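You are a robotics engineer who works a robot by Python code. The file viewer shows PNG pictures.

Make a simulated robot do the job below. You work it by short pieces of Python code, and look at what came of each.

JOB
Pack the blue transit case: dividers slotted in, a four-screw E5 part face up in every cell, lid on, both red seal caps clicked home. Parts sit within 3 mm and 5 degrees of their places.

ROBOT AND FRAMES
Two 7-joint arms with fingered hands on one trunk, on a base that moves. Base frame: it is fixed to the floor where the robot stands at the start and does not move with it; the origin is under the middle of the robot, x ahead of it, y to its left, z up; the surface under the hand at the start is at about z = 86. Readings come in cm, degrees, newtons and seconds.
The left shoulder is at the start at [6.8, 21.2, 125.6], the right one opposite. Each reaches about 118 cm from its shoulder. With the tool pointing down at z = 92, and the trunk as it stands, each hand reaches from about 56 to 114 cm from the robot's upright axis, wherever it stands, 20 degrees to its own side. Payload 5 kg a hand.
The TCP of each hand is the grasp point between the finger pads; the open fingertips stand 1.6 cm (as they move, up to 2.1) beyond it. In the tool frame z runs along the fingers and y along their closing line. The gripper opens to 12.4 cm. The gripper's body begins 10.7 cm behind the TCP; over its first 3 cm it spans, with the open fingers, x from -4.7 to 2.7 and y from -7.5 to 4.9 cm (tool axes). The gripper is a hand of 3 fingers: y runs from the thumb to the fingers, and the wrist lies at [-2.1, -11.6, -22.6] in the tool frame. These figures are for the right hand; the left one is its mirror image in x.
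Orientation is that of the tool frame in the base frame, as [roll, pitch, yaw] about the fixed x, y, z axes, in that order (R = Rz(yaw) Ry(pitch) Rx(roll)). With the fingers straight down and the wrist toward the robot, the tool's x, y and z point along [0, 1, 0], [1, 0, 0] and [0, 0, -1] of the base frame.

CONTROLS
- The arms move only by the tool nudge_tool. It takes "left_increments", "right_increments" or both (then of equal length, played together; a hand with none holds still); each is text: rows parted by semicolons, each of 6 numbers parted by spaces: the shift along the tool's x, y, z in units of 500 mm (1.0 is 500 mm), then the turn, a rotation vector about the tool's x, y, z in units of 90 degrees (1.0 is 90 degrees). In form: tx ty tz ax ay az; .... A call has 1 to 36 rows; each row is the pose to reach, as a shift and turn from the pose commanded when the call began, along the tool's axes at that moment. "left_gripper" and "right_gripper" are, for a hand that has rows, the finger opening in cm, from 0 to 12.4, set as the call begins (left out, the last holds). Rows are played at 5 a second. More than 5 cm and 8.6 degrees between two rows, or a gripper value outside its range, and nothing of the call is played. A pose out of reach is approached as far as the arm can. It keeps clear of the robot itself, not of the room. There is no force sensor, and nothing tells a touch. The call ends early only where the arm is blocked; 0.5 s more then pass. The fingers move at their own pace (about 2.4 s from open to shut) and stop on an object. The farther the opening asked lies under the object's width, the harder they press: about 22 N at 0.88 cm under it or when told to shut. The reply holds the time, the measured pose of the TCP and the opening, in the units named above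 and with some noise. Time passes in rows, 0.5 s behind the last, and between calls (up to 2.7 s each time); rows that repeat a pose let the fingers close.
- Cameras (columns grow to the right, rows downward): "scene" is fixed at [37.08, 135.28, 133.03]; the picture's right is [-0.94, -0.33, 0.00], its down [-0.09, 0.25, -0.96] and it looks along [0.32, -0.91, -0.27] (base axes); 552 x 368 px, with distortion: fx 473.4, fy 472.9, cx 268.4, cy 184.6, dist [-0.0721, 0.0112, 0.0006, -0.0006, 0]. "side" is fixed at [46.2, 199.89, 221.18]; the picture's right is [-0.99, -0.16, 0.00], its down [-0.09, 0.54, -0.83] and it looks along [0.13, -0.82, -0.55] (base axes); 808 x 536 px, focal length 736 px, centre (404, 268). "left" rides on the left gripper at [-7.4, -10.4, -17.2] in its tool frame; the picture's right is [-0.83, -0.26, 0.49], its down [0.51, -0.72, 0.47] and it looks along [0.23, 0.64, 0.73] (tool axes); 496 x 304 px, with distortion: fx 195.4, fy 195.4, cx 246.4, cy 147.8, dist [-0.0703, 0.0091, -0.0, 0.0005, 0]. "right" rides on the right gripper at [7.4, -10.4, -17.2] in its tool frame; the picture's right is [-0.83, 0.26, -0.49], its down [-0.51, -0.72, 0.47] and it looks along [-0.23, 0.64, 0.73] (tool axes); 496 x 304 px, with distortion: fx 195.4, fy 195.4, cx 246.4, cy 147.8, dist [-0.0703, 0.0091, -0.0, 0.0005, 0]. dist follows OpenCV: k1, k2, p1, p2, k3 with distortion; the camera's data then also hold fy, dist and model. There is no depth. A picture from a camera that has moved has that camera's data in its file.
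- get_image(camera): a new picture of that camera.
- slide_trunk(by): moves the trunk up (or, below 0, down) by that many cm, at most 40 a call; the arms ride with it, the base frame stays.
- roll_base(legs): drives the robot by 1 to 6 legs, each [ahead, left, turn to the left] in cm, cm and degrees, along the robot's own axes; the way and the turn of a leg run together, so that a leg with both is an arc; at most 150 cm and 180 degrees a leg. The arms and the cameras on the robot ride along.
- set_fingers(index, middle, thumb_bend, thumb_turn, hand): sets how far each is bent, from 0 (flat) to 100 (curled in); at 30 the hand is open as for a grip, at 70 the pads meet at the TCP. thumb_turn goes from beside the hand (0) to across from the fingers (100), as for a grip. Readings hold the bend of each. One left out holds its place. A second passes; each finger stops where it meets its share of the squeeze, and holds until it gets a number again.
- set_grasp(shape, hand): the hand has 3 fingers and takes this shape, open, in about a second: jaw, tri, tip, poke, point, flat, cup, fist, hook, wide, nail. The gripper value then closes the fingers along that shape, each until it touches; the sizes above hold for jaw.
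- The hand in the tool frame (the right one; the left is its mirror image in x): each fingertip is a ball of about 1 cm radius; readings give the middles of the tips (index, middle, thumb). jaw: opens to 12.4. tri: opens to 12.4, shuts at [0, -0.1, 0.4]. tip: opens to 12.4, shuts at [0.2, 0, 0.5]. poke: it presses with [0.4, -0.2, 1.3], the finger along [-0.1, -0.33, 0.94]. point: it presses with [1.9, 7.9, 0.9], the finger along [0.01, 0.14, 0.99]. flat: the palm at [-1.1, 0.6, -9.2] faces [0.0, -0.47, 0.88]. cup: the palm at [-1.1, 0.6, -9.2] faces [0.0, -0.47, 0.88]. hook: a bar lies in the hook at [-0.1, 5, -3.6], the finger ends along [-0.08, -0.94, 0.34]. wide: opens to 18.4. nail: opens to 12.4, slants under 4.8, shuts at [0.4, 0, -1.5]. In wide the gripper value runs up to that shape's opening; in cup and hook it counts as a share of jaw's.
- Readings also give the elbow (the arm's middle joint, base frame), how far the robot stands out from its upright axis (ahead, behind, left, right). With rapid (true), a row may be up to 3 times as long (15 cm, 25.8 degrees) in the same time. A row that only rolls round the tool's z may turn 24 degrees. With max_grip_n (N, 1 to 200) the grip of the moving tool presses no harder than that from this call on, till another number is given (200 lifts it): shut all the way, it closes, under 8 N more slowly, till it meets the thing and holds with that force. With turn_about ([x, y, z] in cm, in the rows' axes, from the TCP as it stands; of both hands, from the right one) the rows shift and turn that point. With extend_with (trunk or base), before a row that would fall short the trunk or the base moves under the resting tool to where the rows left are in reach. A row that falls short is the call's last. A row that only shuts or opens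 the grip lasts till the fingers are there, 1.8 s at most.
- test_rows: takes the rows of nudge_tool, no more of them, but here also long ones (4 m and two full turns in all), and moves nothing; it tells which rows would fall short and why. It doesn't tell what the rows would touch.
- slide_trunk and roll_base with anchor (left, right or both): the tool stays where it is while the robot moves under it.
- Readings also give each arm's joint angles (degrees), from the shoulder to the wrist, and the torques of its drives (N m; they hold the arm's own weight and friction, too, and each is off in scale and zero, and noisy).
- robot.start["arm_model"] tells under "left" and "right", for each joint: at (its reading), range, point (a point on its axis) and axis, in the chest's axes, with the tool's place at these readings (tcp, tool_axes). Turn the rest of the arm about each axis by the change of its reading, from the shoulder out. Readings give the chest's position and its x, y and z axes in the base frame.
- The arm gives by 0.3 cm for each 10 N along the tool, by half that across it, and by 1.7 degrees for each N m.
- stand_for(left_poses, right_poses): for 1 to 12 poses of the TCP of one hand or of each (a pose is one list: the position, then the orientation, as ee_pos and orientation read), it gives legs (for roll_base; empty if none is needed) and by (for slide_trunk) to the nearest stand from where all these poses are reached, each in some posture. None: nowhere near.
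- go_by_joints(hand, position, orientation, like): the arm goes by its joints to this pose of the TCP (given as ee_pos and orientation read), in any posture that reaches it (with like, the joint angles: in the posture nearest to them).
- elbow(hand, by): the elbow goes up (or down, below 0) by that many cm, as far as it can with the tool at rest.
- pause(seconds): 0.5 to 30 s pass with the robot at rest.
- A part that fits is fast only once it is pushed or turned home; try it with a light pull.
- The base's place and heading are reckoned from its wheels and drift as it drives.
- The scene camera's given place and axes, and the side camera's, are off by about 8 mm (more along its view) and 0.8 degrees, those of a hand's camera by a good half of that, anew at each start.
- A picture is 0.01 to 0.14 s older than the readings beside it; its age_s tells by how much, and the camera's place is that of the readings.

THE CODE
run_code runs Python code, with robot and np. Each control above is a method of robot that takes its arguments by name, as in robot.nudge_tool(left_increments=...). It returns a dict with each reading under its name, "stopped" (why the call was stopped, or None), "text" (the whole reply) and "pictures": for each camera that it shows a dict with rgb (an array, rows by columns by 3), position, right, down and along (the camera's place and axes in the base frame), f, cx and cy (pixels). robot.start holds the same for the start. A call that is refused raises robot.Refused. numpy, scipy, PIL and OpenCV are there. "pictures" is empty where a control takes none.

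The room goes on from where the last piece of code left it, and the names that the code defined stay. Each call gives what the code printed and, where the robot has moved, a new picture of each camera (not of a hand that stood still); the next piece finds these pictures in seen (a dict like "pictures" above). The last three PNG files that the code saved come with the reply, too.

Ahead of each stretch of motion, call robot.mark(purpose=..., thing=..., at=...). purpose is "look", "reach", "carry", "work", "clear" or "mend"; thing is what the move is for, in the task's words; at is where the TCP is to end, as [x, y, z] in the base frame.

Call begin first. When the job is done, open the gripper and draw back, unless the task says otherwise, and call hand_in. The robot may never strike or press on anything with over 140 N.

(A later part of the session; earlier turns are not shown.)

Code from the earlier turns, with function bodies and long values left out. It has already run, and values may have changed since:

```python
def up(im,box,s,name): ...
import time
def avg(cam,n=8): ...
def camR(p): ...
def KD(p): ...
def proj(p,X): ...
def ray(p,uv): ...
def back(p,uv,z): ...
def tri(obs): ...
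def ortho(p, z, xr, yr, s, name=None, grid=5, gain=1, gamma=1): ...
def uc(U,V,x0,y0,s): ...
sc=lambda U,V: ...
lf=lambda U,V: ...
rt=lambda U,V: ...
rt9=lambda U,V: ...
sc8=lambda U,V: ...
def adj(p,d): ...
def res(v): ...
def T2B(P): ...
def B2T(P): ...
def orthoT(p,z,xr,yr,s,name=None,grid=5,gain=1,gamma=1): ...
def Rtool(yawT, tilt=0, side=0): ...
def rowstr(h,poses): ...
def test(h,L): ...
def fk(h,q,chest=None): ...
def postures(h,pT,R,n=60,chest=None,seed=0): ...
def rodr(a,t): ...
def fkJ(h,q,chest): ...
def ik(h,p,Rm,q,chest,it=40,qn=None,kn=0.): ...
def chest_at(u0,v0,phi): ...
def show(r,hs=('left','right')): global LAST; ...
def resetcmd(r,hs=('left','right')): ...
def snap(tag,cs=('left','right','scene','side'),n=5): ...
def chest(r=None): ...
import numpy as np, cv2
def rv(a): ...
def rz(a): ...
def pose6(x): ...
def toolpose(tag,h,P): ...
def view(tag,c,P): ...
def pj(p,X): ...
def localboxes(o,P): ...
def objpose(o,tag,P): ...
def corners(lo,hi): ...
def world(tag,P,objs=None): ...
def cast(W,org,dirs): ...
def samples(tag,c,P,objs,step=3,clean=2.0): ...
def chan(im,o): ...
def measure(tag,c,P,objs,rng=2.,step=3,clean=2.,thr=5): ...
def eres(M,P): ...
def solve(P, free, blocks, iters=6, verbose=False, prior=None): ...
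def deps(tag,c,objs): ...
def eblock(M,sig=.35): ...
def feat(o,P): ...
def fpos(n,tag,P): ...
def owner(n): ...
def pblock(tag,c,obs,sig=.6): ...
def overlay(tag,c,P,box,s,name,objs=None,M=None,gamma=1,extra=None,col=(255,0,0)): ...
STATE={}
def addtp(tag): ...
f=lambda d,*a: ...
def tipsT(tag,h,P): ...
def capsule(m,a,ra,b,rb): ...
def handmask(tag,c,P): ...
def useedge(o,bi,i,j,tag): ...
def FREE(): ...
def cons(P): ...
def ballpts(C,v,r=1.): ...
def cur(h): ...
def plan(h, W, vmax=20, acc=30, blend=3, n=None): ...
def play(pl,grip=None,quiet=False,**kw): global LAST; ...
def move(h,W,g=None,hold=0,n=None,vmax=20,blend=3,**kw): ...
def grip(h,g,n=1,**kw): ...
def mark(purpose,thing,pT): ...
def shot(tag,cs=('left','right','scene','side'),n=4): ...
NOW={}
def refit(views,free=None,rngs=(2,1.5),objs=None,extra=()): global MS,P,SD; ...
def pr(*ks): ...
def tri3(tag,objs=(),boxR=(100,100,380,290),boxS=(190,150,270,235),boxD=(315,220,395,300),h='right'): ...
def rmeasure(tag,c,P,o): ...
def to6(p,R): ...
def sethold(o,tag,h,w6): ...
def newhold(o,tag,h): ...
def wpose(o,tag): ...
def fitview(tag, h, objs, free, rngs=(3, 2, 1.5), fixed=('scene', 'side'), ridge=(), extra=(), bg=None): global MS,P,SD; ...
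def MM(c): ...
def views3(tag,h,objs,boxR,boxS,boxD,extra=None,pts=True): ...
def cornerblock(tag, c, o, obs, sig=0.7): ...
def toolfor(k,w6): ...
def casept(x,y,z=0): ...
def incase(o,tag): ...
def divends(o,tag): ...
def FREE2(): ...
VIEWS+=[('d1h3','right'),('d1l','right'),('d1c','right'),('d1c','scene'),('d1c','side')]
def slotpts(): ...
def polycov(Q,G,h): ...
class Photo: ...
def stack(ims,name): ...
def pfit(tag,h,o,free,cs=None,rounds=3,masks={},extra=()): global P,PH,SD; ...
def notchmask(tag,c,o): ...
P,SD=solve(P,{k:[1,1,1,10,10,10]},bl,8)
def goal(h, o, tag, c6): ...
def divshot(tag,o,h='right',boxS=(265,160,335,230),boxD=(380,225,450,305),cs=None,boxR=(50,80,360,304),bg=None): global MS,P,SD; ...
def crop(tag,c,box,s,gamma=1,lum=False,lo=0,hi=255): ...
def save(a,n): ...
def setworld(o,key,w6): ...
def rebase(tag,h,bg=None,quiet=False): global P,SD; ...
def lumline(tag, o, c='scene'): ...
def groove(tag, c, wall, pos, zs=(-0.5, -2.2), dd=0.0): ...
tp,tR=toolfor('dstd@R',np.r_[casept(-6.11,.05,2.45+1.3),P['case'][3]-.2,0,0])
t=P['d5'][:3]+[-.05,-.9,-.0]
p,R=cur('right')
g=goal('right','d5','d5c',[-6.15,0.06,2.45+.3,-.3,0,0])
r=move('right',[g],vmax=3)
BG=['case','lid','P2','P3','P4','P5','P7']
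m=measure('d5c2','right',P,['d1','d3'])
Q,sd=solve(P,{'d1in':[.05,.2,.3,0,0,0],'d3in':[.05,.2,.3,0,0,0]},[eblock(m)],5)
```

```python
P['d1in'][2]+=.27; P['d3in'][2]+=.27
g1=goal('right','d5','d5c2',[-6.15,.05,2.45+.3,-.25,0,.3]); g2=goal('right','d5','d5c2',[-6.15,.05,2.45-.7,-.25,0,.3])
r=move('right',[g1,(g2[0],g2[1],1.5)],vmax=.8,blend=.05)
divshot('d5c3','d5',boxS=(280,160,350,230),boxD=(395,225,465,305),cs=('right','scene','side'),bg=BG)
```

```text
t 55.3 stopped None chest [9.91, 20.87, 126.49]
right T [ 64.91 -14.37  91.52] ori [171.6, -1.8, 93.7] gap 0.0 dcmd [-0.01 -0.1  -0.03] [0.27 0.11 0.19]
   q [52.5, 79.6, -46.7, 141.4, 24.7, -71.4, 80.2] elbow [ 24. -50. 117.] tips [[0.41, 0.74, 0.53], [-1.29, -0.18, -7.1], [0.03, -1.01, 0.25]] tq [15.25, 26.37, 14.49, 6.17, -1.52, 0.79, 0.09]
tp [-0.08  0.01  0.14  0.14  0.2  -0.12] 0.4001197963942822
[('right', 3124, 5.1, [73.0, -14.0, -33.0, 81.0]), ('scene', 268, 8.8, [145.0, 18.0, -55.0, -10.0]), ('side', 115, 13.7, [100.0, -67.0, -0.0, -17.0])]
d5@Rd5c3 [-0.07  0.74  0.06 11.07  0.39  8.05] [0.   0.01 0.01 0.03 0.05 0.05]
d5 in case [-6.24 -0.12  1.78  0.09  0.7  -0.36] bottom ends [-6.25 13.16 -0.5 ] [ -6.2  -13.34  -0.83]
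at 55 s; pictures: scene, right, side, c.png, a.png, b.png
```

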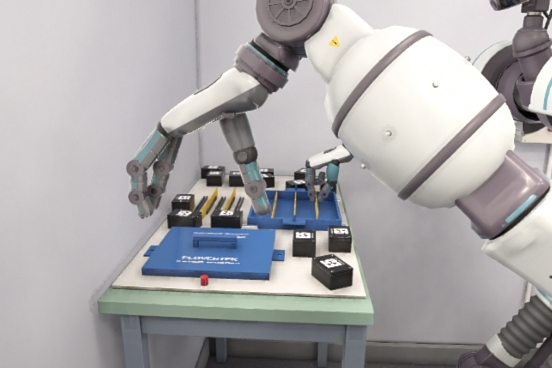

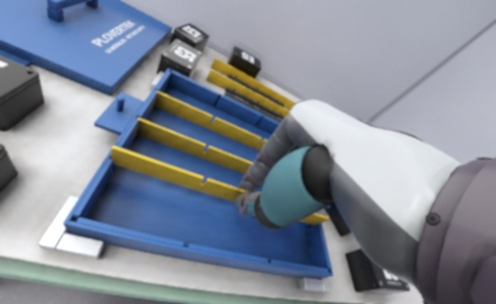

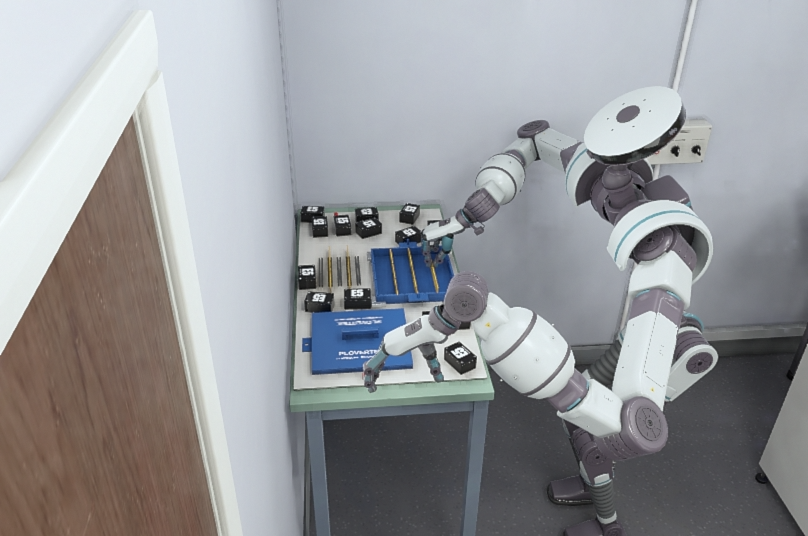

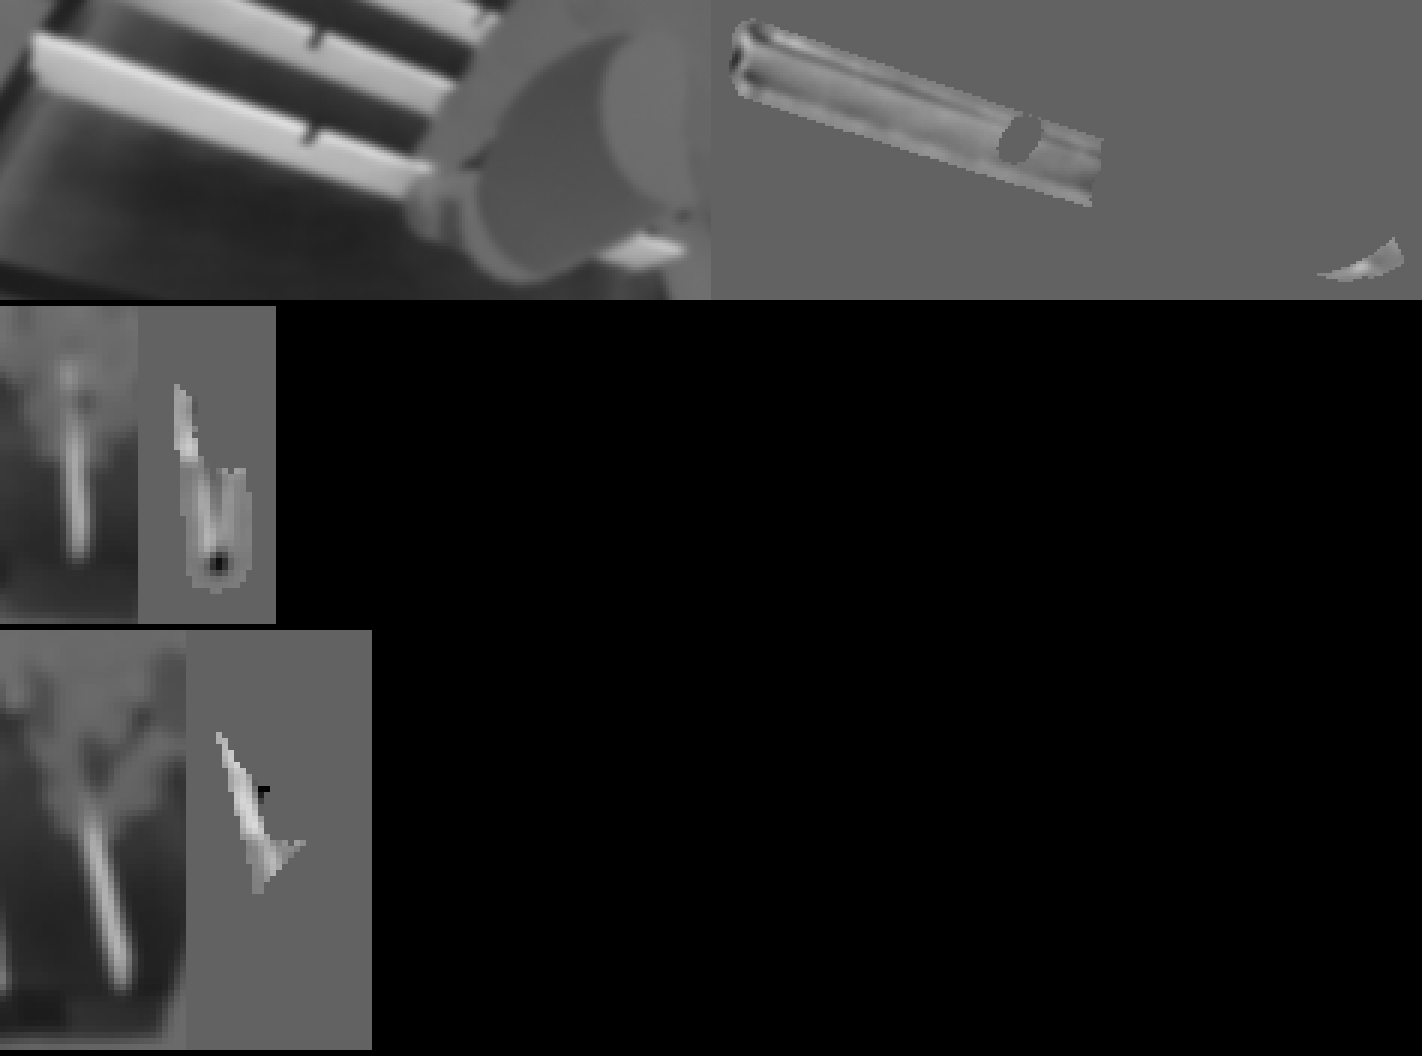

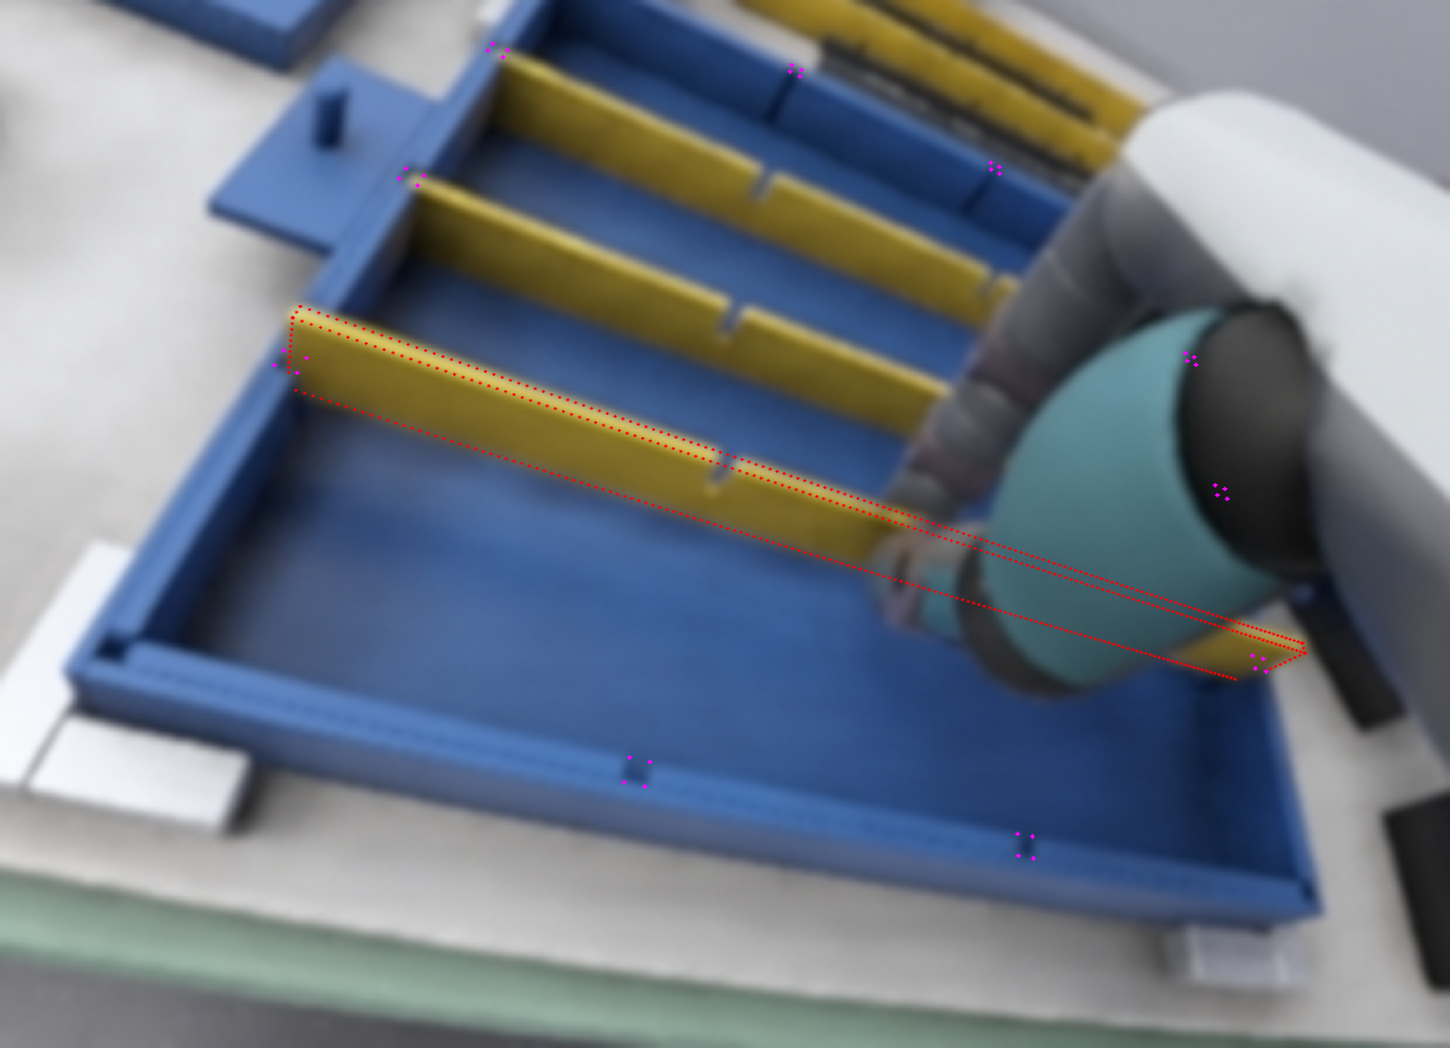

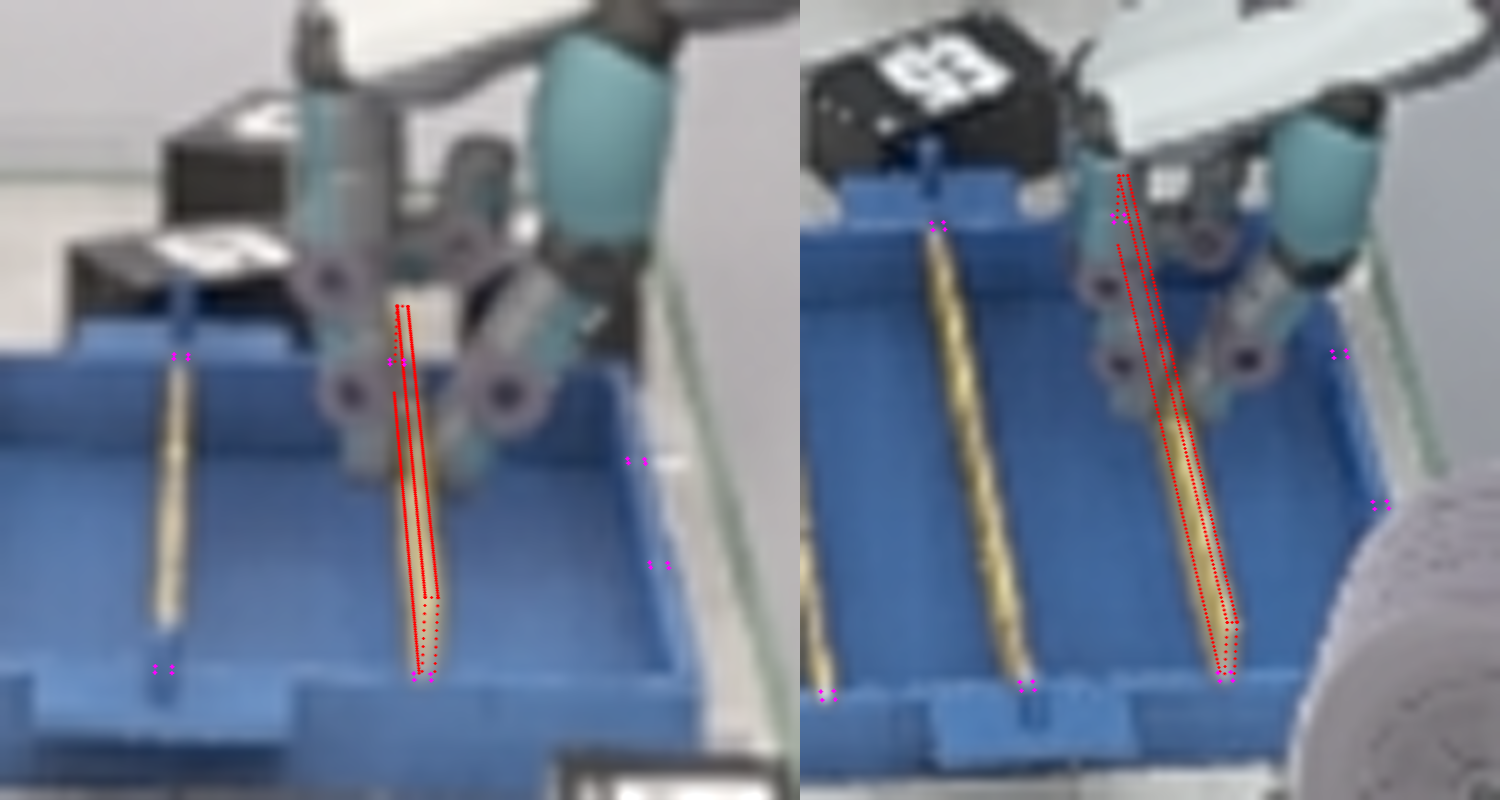

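```python
g=goal('right','d5','d5c3',[-6.17,.02,-.15,-.1,0,0])
r=move('right',[g],vmax=2.5,quiet=True)
setworld('d5','d5in',np.r_[casept(-6.11,0,-.08),P['case'][3],0,0])
mark('clear','third divider',cur('right')[0]+[0,0,4])
r=grip('right',1.0,n=1)
p,R=cur('right'); t=P['d2'][:3]+[0,1.55,0]
mark('reach','first cross divider',t)
r=move('right',[(p+[0,0,4.5],None,8),(t+[0,0,5],Rtool(-9,-8)),(t+[0,0,1.5],None,6)],blend=3)
shot('d2h'); off=rebase('d2h','right',bg=['case','d2','d4','P4','P5','P6','lid']); print(tipsT('d2h','right',P))
tri3('d2h',objs=['d2'],boxR=(40,80,380,304),boxS=(180,150,350,235),boxD=(310,220,470,310))
```

```text
t 58.1 stopped None chest [9.92, 20.88, 126.49]
right T [ 65.09 -14.2   89.68] ori [171.5, -0.7, 93.2] gap 0.93 dcmd [ 0.1  -0.06  0.05] [-0.12 -0.14 -0.11]
   q [51.3, 77.6, -47.8, 140.4, 21.7, -72.6, 80.0] elbow [ 25. -50. 115.] tips [[0.29, 1.42, 0.63], [-1.31, -0.51, -6.21], [0.0, -1.51, 0.3]] tq [15.87, 25.23, 14.83, 6.66, -1.4, 0.86, 0.1]
t 61.4 stopped None chest [9.95, 20.87, 126.39]
right T [ 91.63 -17.02  90.82] ori [172.1, -0.1, 95.7] gap 0.98 dcmd [-0.05 -0.05 -0.1 ] [0.11 0.08 0.  ]
   q [71.0, 54.6, -46.9, 102.8, 33.9, -68.0, 50.3] elbow [ 40. -41. 107.] tips [[0.29, 1.42, 0.63], [-1.28, -0.44, -5.7], [-0.01, -1.59, 0.33]] tq [31.71, 18.52, 18.66, 7.26, -1.08, 1.3, 0.09]
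tp [ 0.01 -0.    0.07  0.03  0.09  0.1 ] rms 0.45 tool [ 91.56 -17.1   90.89] off cmd [-0.12 -0.13 -0.03]
[[ 93.08 -17.04  90.46]
 [ 90.17 -18.18  96.48]
 [ 90.05 -16.87  90.35]]
at 61 s; pictures: scene, right, side, a.png, b.png
```

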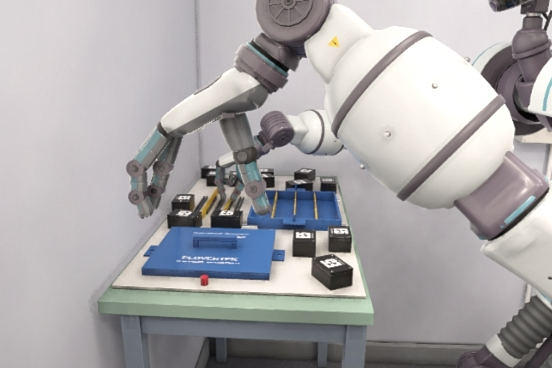

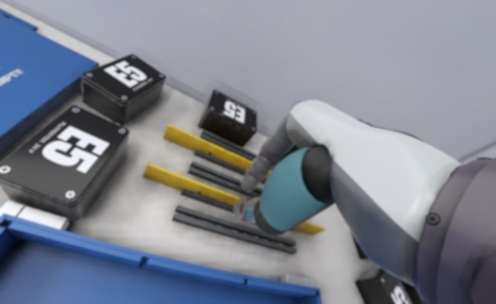

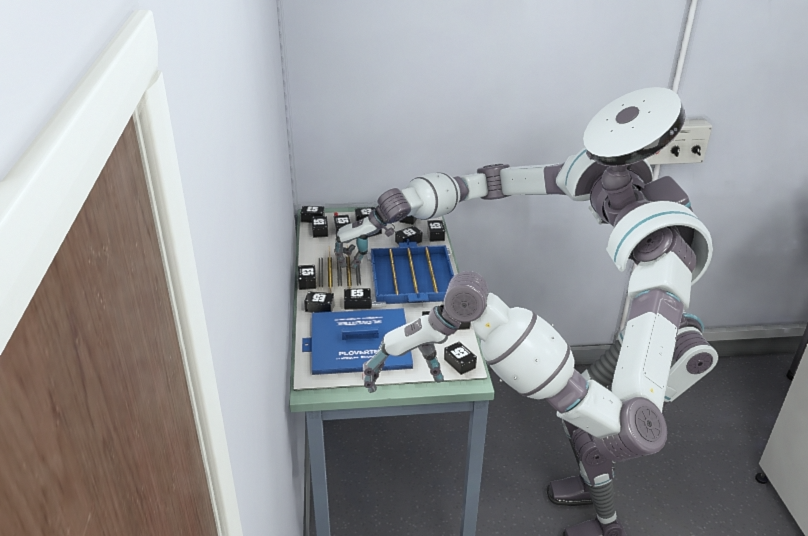

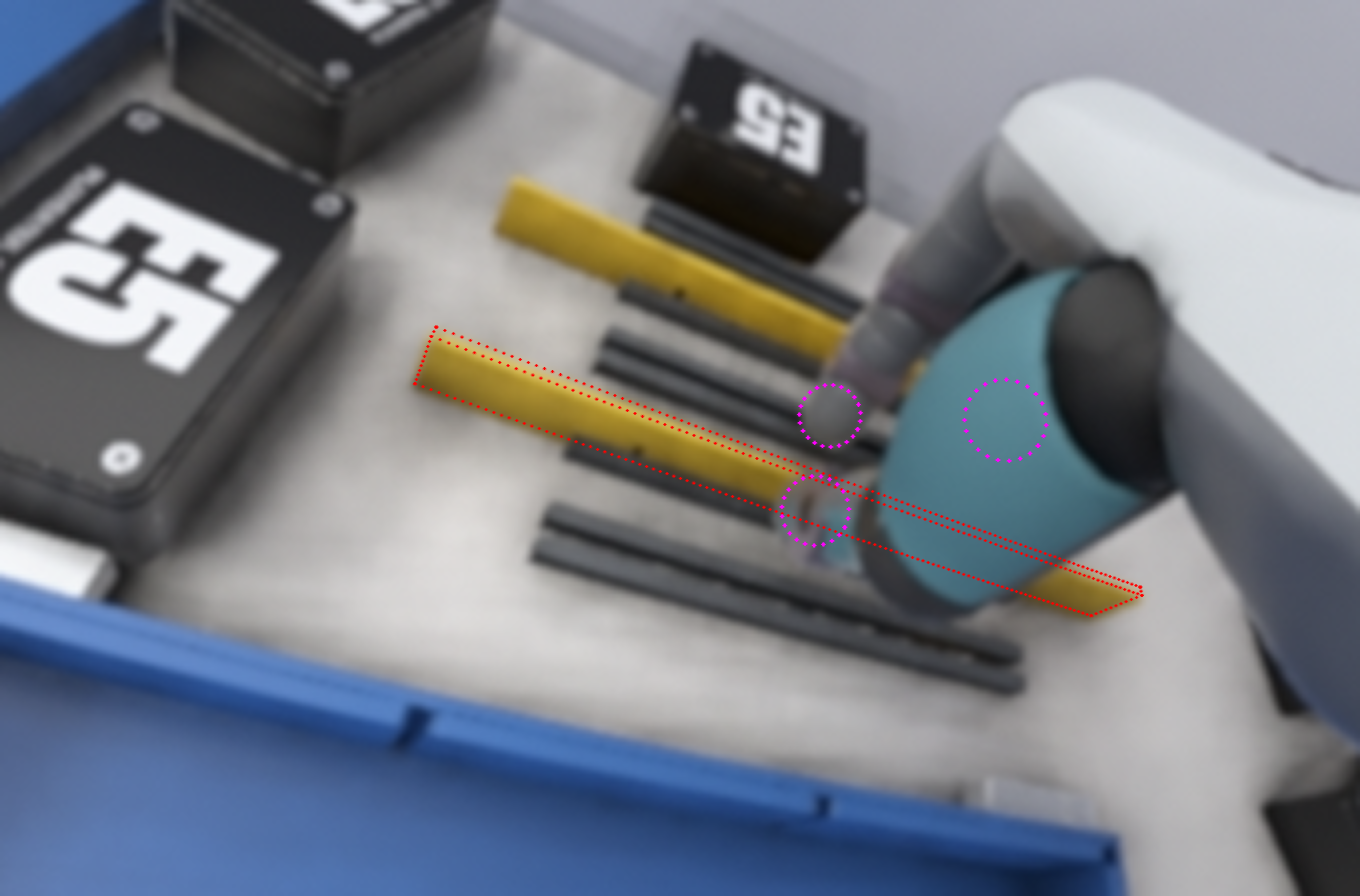

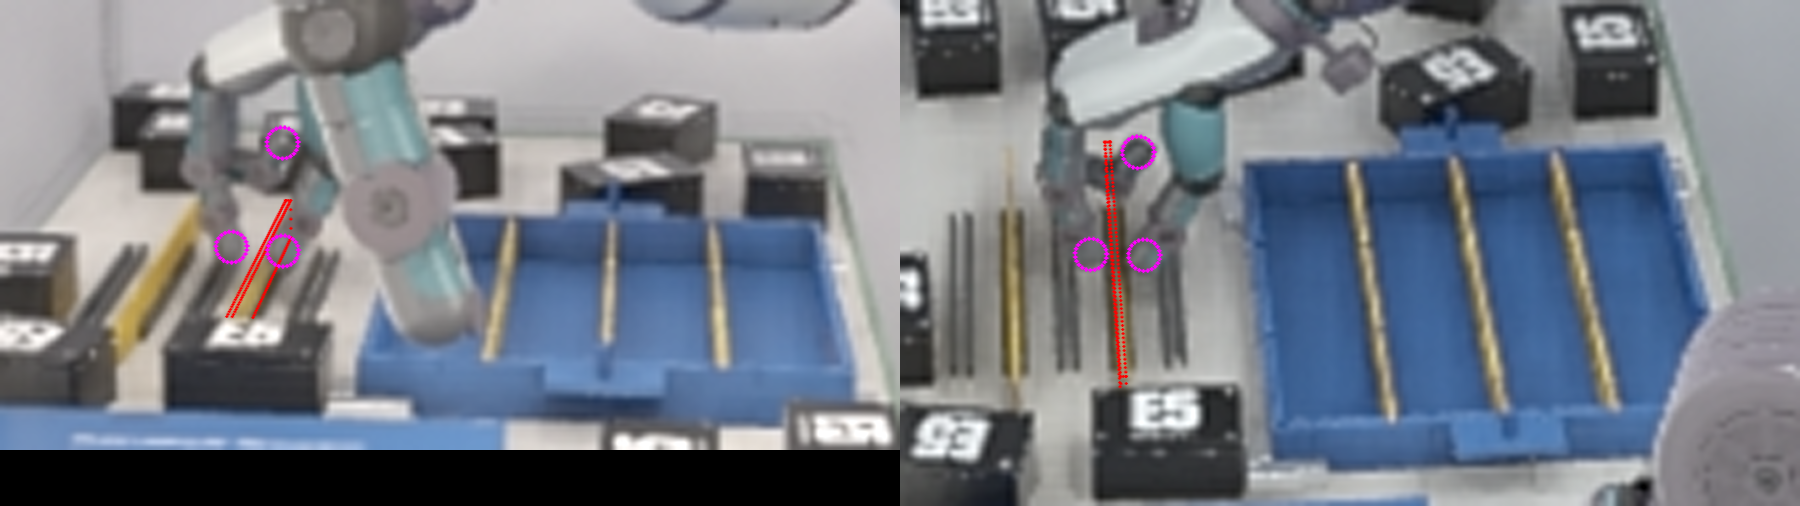

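```python
P['dstd@R']=np.array([.45,-1.45,0.05,9.5,0,8.5])
tp,tR=toolfor('dstd@R',np.r_[casept(0,4.39,2.5+1.5),P['case'][3]+90,0,0]); print(tp,tR.as_euler('xyz',degrees=True))
t=P['d2'][:3]+[.12,1.65,-.1]
r=move('right',[(t,None)],g=.8,vmax=3)
r=grip('right',0,n=1,max_grip_n=10)
assert r['right_fingertips'][0][1]<1.05
mark('carry','first cross divider',casept(0,4.39,0))
p,R=cur('right')
pl=plan('right',[(p+[0,0,6.8],None,6),(tp+[0,0,2.2],tR),(tp,None,3)],vmax=16,blend=2)
print(len(pl),robot.test_rows(right_increments=rowstr('right',pl))['text'])
r=play({'right':pl})
NOW['d2']='dstd@R'
shot('d2c'); rebase('d2c','right',bg=['case','lid','d1','d3','d5','P2','P3','P4','P1'])
MS=[]; views3('d2c','right',['d2','case'],(0,0,420,304),(235,160,355,240),(360,215,470,315),extra=slotpts(),pts=False)
```

```text
[69.63 -9.28 93.86] [ 171.61   -1.4  -174.94]
t 62.4 stopped None chest [9.95, 20.85, 126.39]
right T [ 91.9  -17.    89.41] ori [172.2, 0.0, 95.8] gap 0.89 dcmd [ 0.11 -0.13  0.09] [0.03 0.2  0.1 ]
   q [70.8, 54.3, -48.1, 101.8, 33.0, -66.7, 50.9] elbow [ 40. -41. 106.] tips [[0.29, 1.42, 0.63], [-1.28, -0.44, -5.7], [0.01, -1.44, 0.34]] tq [31.85, 18.16, 18.41, 7.76, -0.93, 1.44, 0.07]
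t 63.3 stopped None chest [9.93, 20.84, 126.39]
right T [ 91.87 -17.    89.42] ori [172.2, 0.0, 95.8] gap 0.14 dcmd [ 0.08 -0.13  0.1 ] [0.03 0.2  0.1 ]
   q [70.8, 54.3, -48.1, 101.8, 33.0, -66.7, 50.9] elbow [ 40. -41. 106.] tips [[0.43, 0.66, 0.52], [-1.18, -0.48, -5.96], [0.1, -1.2, 0.3]] tq [32.22, 18.07, 19.12, 7.55, -1.2, 1.65, 0.18]
25 every row is in reach
right fingertips at the last pose, as now bent (base frame): [[69.2, 9.4, 93.5], [71.3, 7.5, 99.6], [69.8, 7.5, 93.4]]
t 68.8 stopped None chest [9.94, 20.85, 126.36]
right T [69.52 -9.18 93.86] ori [171.7, -1.4, -174.9] gap 0.06 dcmd [-0.11  0.1  -0.  ] [-0.08  0.02  0.04]
   q [66.9, 69.0, -44.9, 111.4, 109.6, -63.5, -51.5] elbow [ 32. -47. 112.] tips [[0.43, 0.66, 0.52], [-1.23, -0.31, -7.18], [-0.01, -1.05, 0.35]] tq [24.75, 21.93, 17.89, 4.59, 0.91, 1.05, 0.07]
tp [-0.09 -0.19  0.09 -0.02 -0.37 -0.08] rms 0.51 tool [69.48 -9.45 93.99] off cmd [-0.14 -0.18  0.13]
at 69 s; pictures: scene, right, side, a.png, b.png
```

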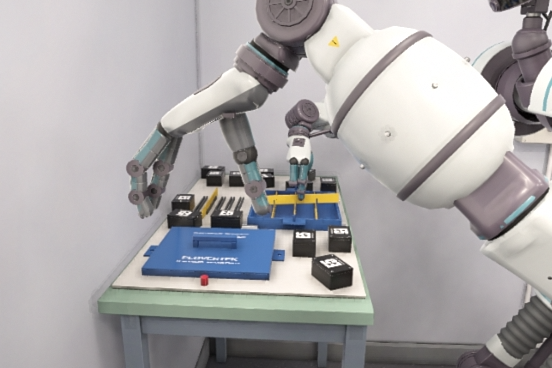

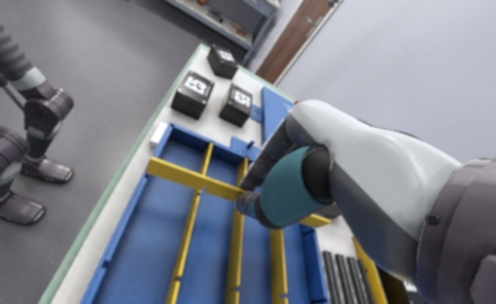

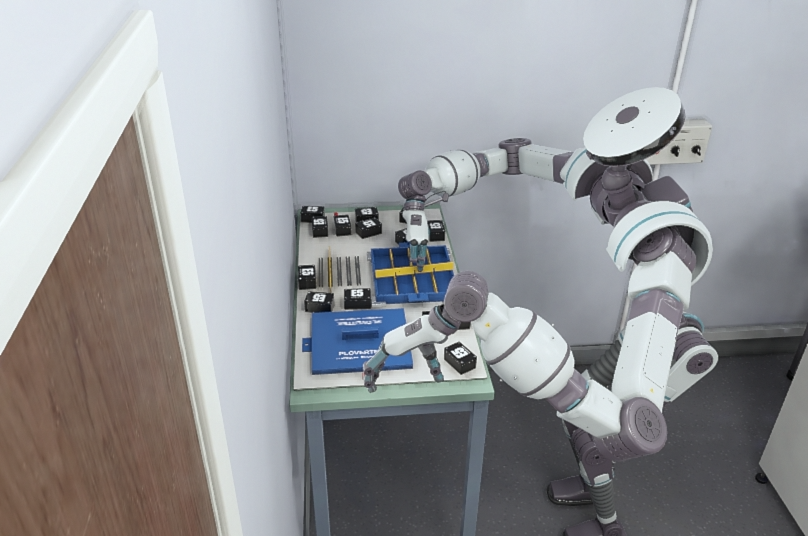

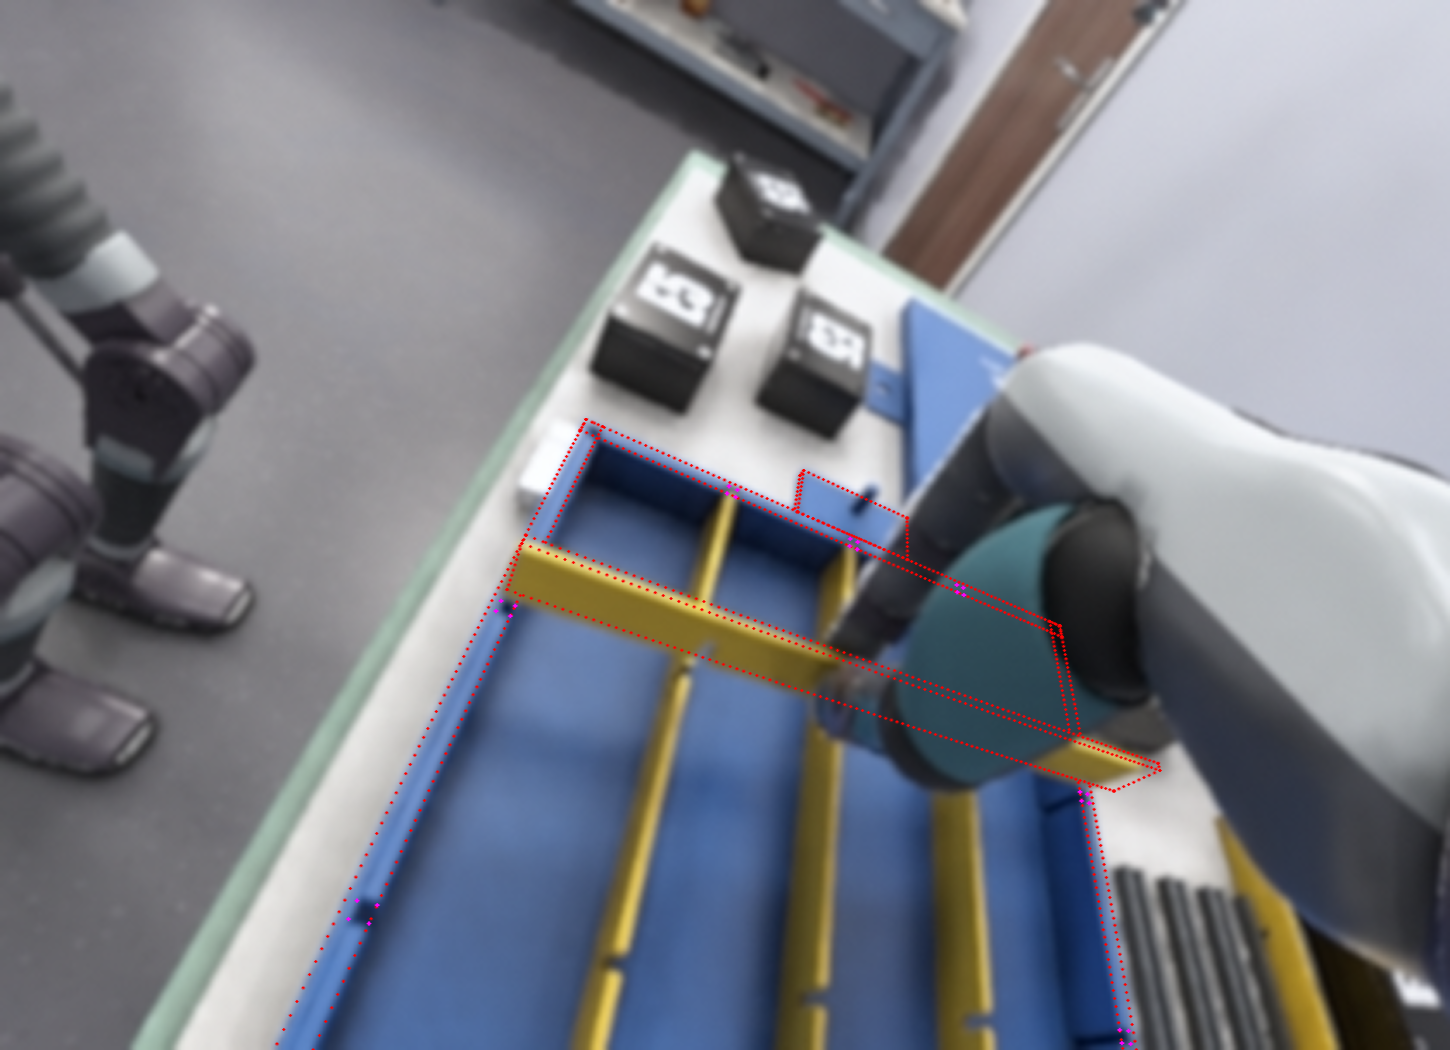

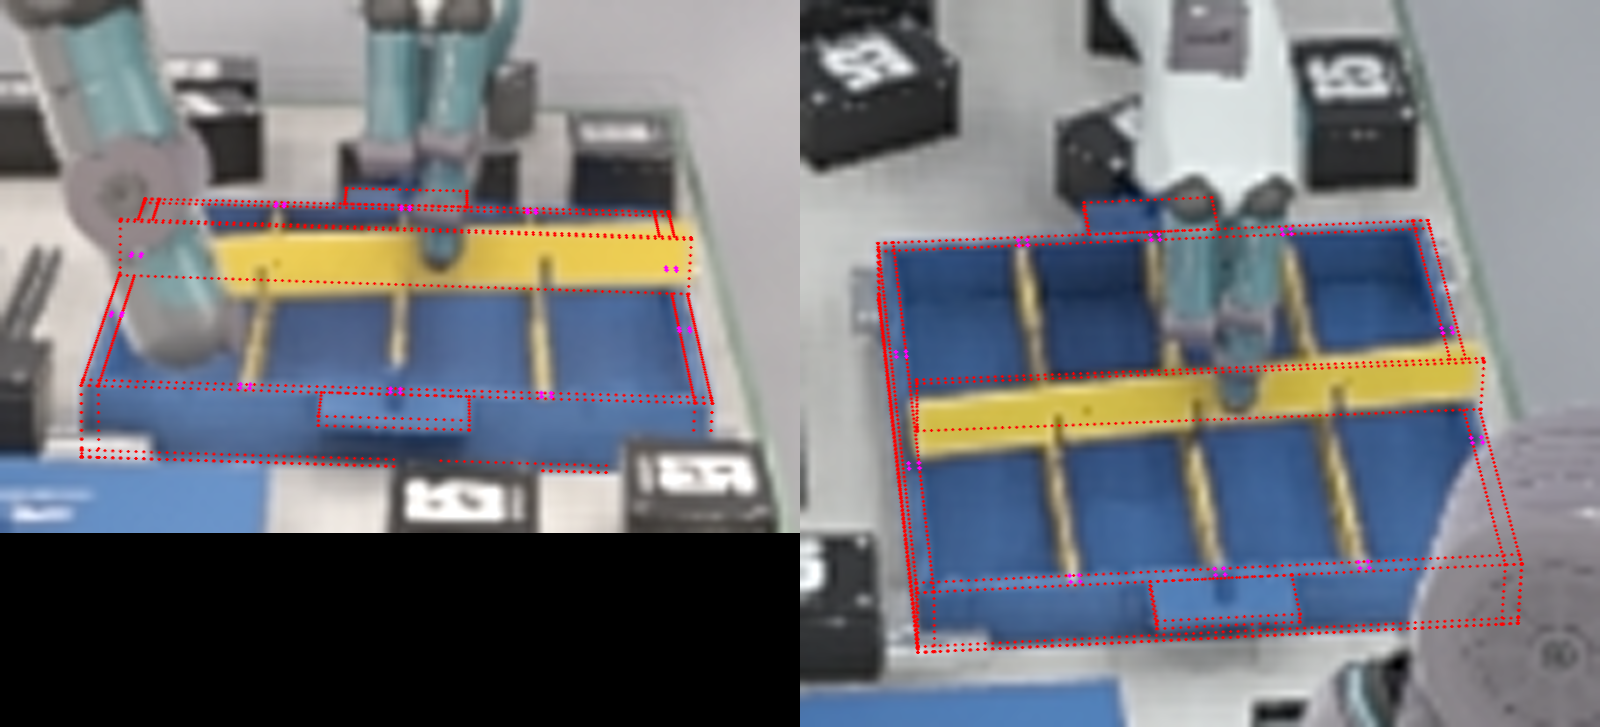

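```python
k=newhold('d2','d2c','right'); L2=12.25
s=800/120; s2=800/110
bl=[cornerblock('d2c','scene','d2',[((0,L2,0),uc(693,220,235,160,s)),((0,L2,-2.6),uc(688,285,235,160,s))]),cornerblock('d2c','side','d2',[((0,L2,0),uc(1478-800,342,360,215,s2)),((0,L2,-2.6),uc(1477-800,396,360,215,s2)),((0,-L2,0),uc(912-800,400,360,215,s2)),((0,-L2,-2.6),uc(916-800,458,360,215,s2))]),cornerblock('d2c','right','d2',[((0,L2,0),uc(522,538,0,0,1450/420)),((0,L2,-2.6),uc(505,590,0,0,1450/420))])]
P['divdim'][2]=2.6
P,SD=solve(P,{k:[1,1,1,10,10,10]},bl,8); pr(k)
fitview('d2c','right',['d2'],{k:[.5,.5,.5,3,3,5]},rngs=(2.5,2))
VIEWS+=[('d3h','right'),('d5h','right'),('d5c','right'),('d2h','right'),('d2c','right'),('d2c','scene'),('d2c','side'),('d3c','right')]
def FREE2():
    F=FREE(); F['divdim']=[.3,.3,.2,0]
    for t,c in VIEWS:
        for o,kk in STATE.get(t,{}).items():
            if kk: F[kk]=[.5,.5,.5,3,3,5] if '@' in kk else [.1,.1,.3,.2,0,0] if kk[0]=='d' else [.3,.3,.3,2,0,0]
    return F
t=time.time(); refit(VIEWS,FREE2()); print(time.time()-t)
pr('case','casedim','divdim','partdim','mat','d4','d1in','d3in','d5in',k,'cam:right','cam:scene','cam:side','bias:right','bias:scene','bias:side','tp:d2c:right')
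divends('d2','d2c')
MS=[m for m in MS if m['tag']=='d2c']
views3('d2c','right',['d2','case'],(100,100,380,304),(235,160,355,240),(360,215,470,315),extra=slotpts())
```

```text
d2@Rd2c [ 0.76 -1.44  0.07 12.61  2.62  8.61] [0.46 0.12 0.24 2.13 1.08 2.43]
[('right', 'd2', 74, 0.01, 0.18), ('right', '*', 286, -0.04, 0.52), ('scene', 'd2', 44, 0.04, 0.1), ('side', 'd2', 46, -0.02, 0.17)]
   d2@Rd2c [ 0.42 -1.54 -0.07 11.49  3.37  6.48] [0.01 0.01 0.02 0.06 0.1  0.27]
   tp:d2c:right [-0.09 -0.18  0.08 -0.03 -0.39 -0.06] [0.01 0.02 0.01 0.04 0.04 0.03]
[('start', 'scene', 482, 0.23), ('start', 'side', 352, 0.36), ('start', 'left', 483, 0.29), ('start', 'right', 393, 0.41), ('stand', 'right', 368, 0.37), ('stand', 'left', 24, 0.14), ('stand', 'side', 348, 0.35), ('w1', 'right', 444, 0.36), ('d1h', 'right', 507, 0.31), ('d1h2', 'right', 491, 0.32), ('d1h3', 'right', 448, 0.3), ('d1l', 'right', 455, 0.32), ('d1c', 'right', 416, 0.37), ('d1c', 'scene', 412, 0.27), ('d1c', 'side', 334, 0.33), ('d3h', 'right', 330, 0.43), ('d5h', 'right', 304, 0.32), ('d5c', 'right', 476, 0.38), ('d2h', 'right', 391, 0.4), ('d2c', 'right', 333, 0.28), ('d2c', 'scene', 347, 0.29), ('d2c', 'side', 364, 0.32), ('d3c', 'right', 465, 0.35)]
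72.42235970497131
case [ 71.04 -13.33  90.02  -0.2    0.     0.  ] [0.03 0.03 0.09 0.04 0.   0.  ]
casedim [12.76 13.73  0.69  3.1   2.8   2.97  2.8   6.11  8.78 15.43  1.46] [0.01 0.01 0.   0.   0.   0.01 0.01 0.   0.   0.07 0.11]
divdim [13.23 12.28  2.58  0.3 ] [0.02 0.02 0.03 0.  ]
partdim [2.62 3.94 4.02] [0.   0.   0.01]
mat [ 81.72 -11.31  86.85  -0.57   0.     0.  ] [0.26 0.16 0.09 0.32 0.   0.  ]
d4 [ 97.61 -18.38  89.47  -0.13   0.     0.  ] [0.03 0.04 0.09 0.06 0.   0.  ]
d1in [ 71.04 -13.48  89.97  -0.15   0.     0.  ] [0.03 0.1  0.1  0.05 0.   0.  ]
d3in [ 77.1  -13.51  90.03  -0.19   0.     0.  ] [0.04 0.1  0.1  0.11 0.   0.  ]
d5in [ 64.97 -13.45  90.07  -0.51   0.     0.  ] [0.03 0.1  0.13 0.08 0.   0.  ]
d2@Rd2c [ 0.4  -1.4  -0.06 11.4   3.09  7.6 ] [0.03 0.05 0.09 0.09 0.13 0.49]
cam:right [ 0.16 -0.61 -0.93 -0.43  0.26 -0.01] [0.06 0.06 0.07 0.03 0.04 0.04]
cam:scene [ 0.13 -0.03  0.3  -0.13 -0.92  0.07] [0.11 0.1  0.12 0.02 0.04 0.03]
cam:side [ 0.33 -0.15 -0.17  0.3  -0.42  0.49] [0.17 0.13 0.2  0.03 0.04 0.04]
bias:right [ 0.02 -0.05  0.08  0.  ] [0.05 0.03 0.03 0.2 ]
bias:scene [ 0.08 -0.03  0.06  0.  ] [0.03 0.03 0.02 0.2 ]
bias:side [ 0.34 -0.2   0.    0.  ] [0.05 0.03 0.02 0.2 ]
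tp:d2c:right [ 0.01 -0.03  0.1  -0.01 -0.09 -0.04] [0.03 0.03 0.02 0.05 0.05 0.03]
d2 in case [-0.02  4.2   3.95 92.07  2.69 -0.83] bottom ends [-12.4    3.78   1.96] [12.12  4.68  0.8 ]
at 69 s; pictures: a.png, b.png
```

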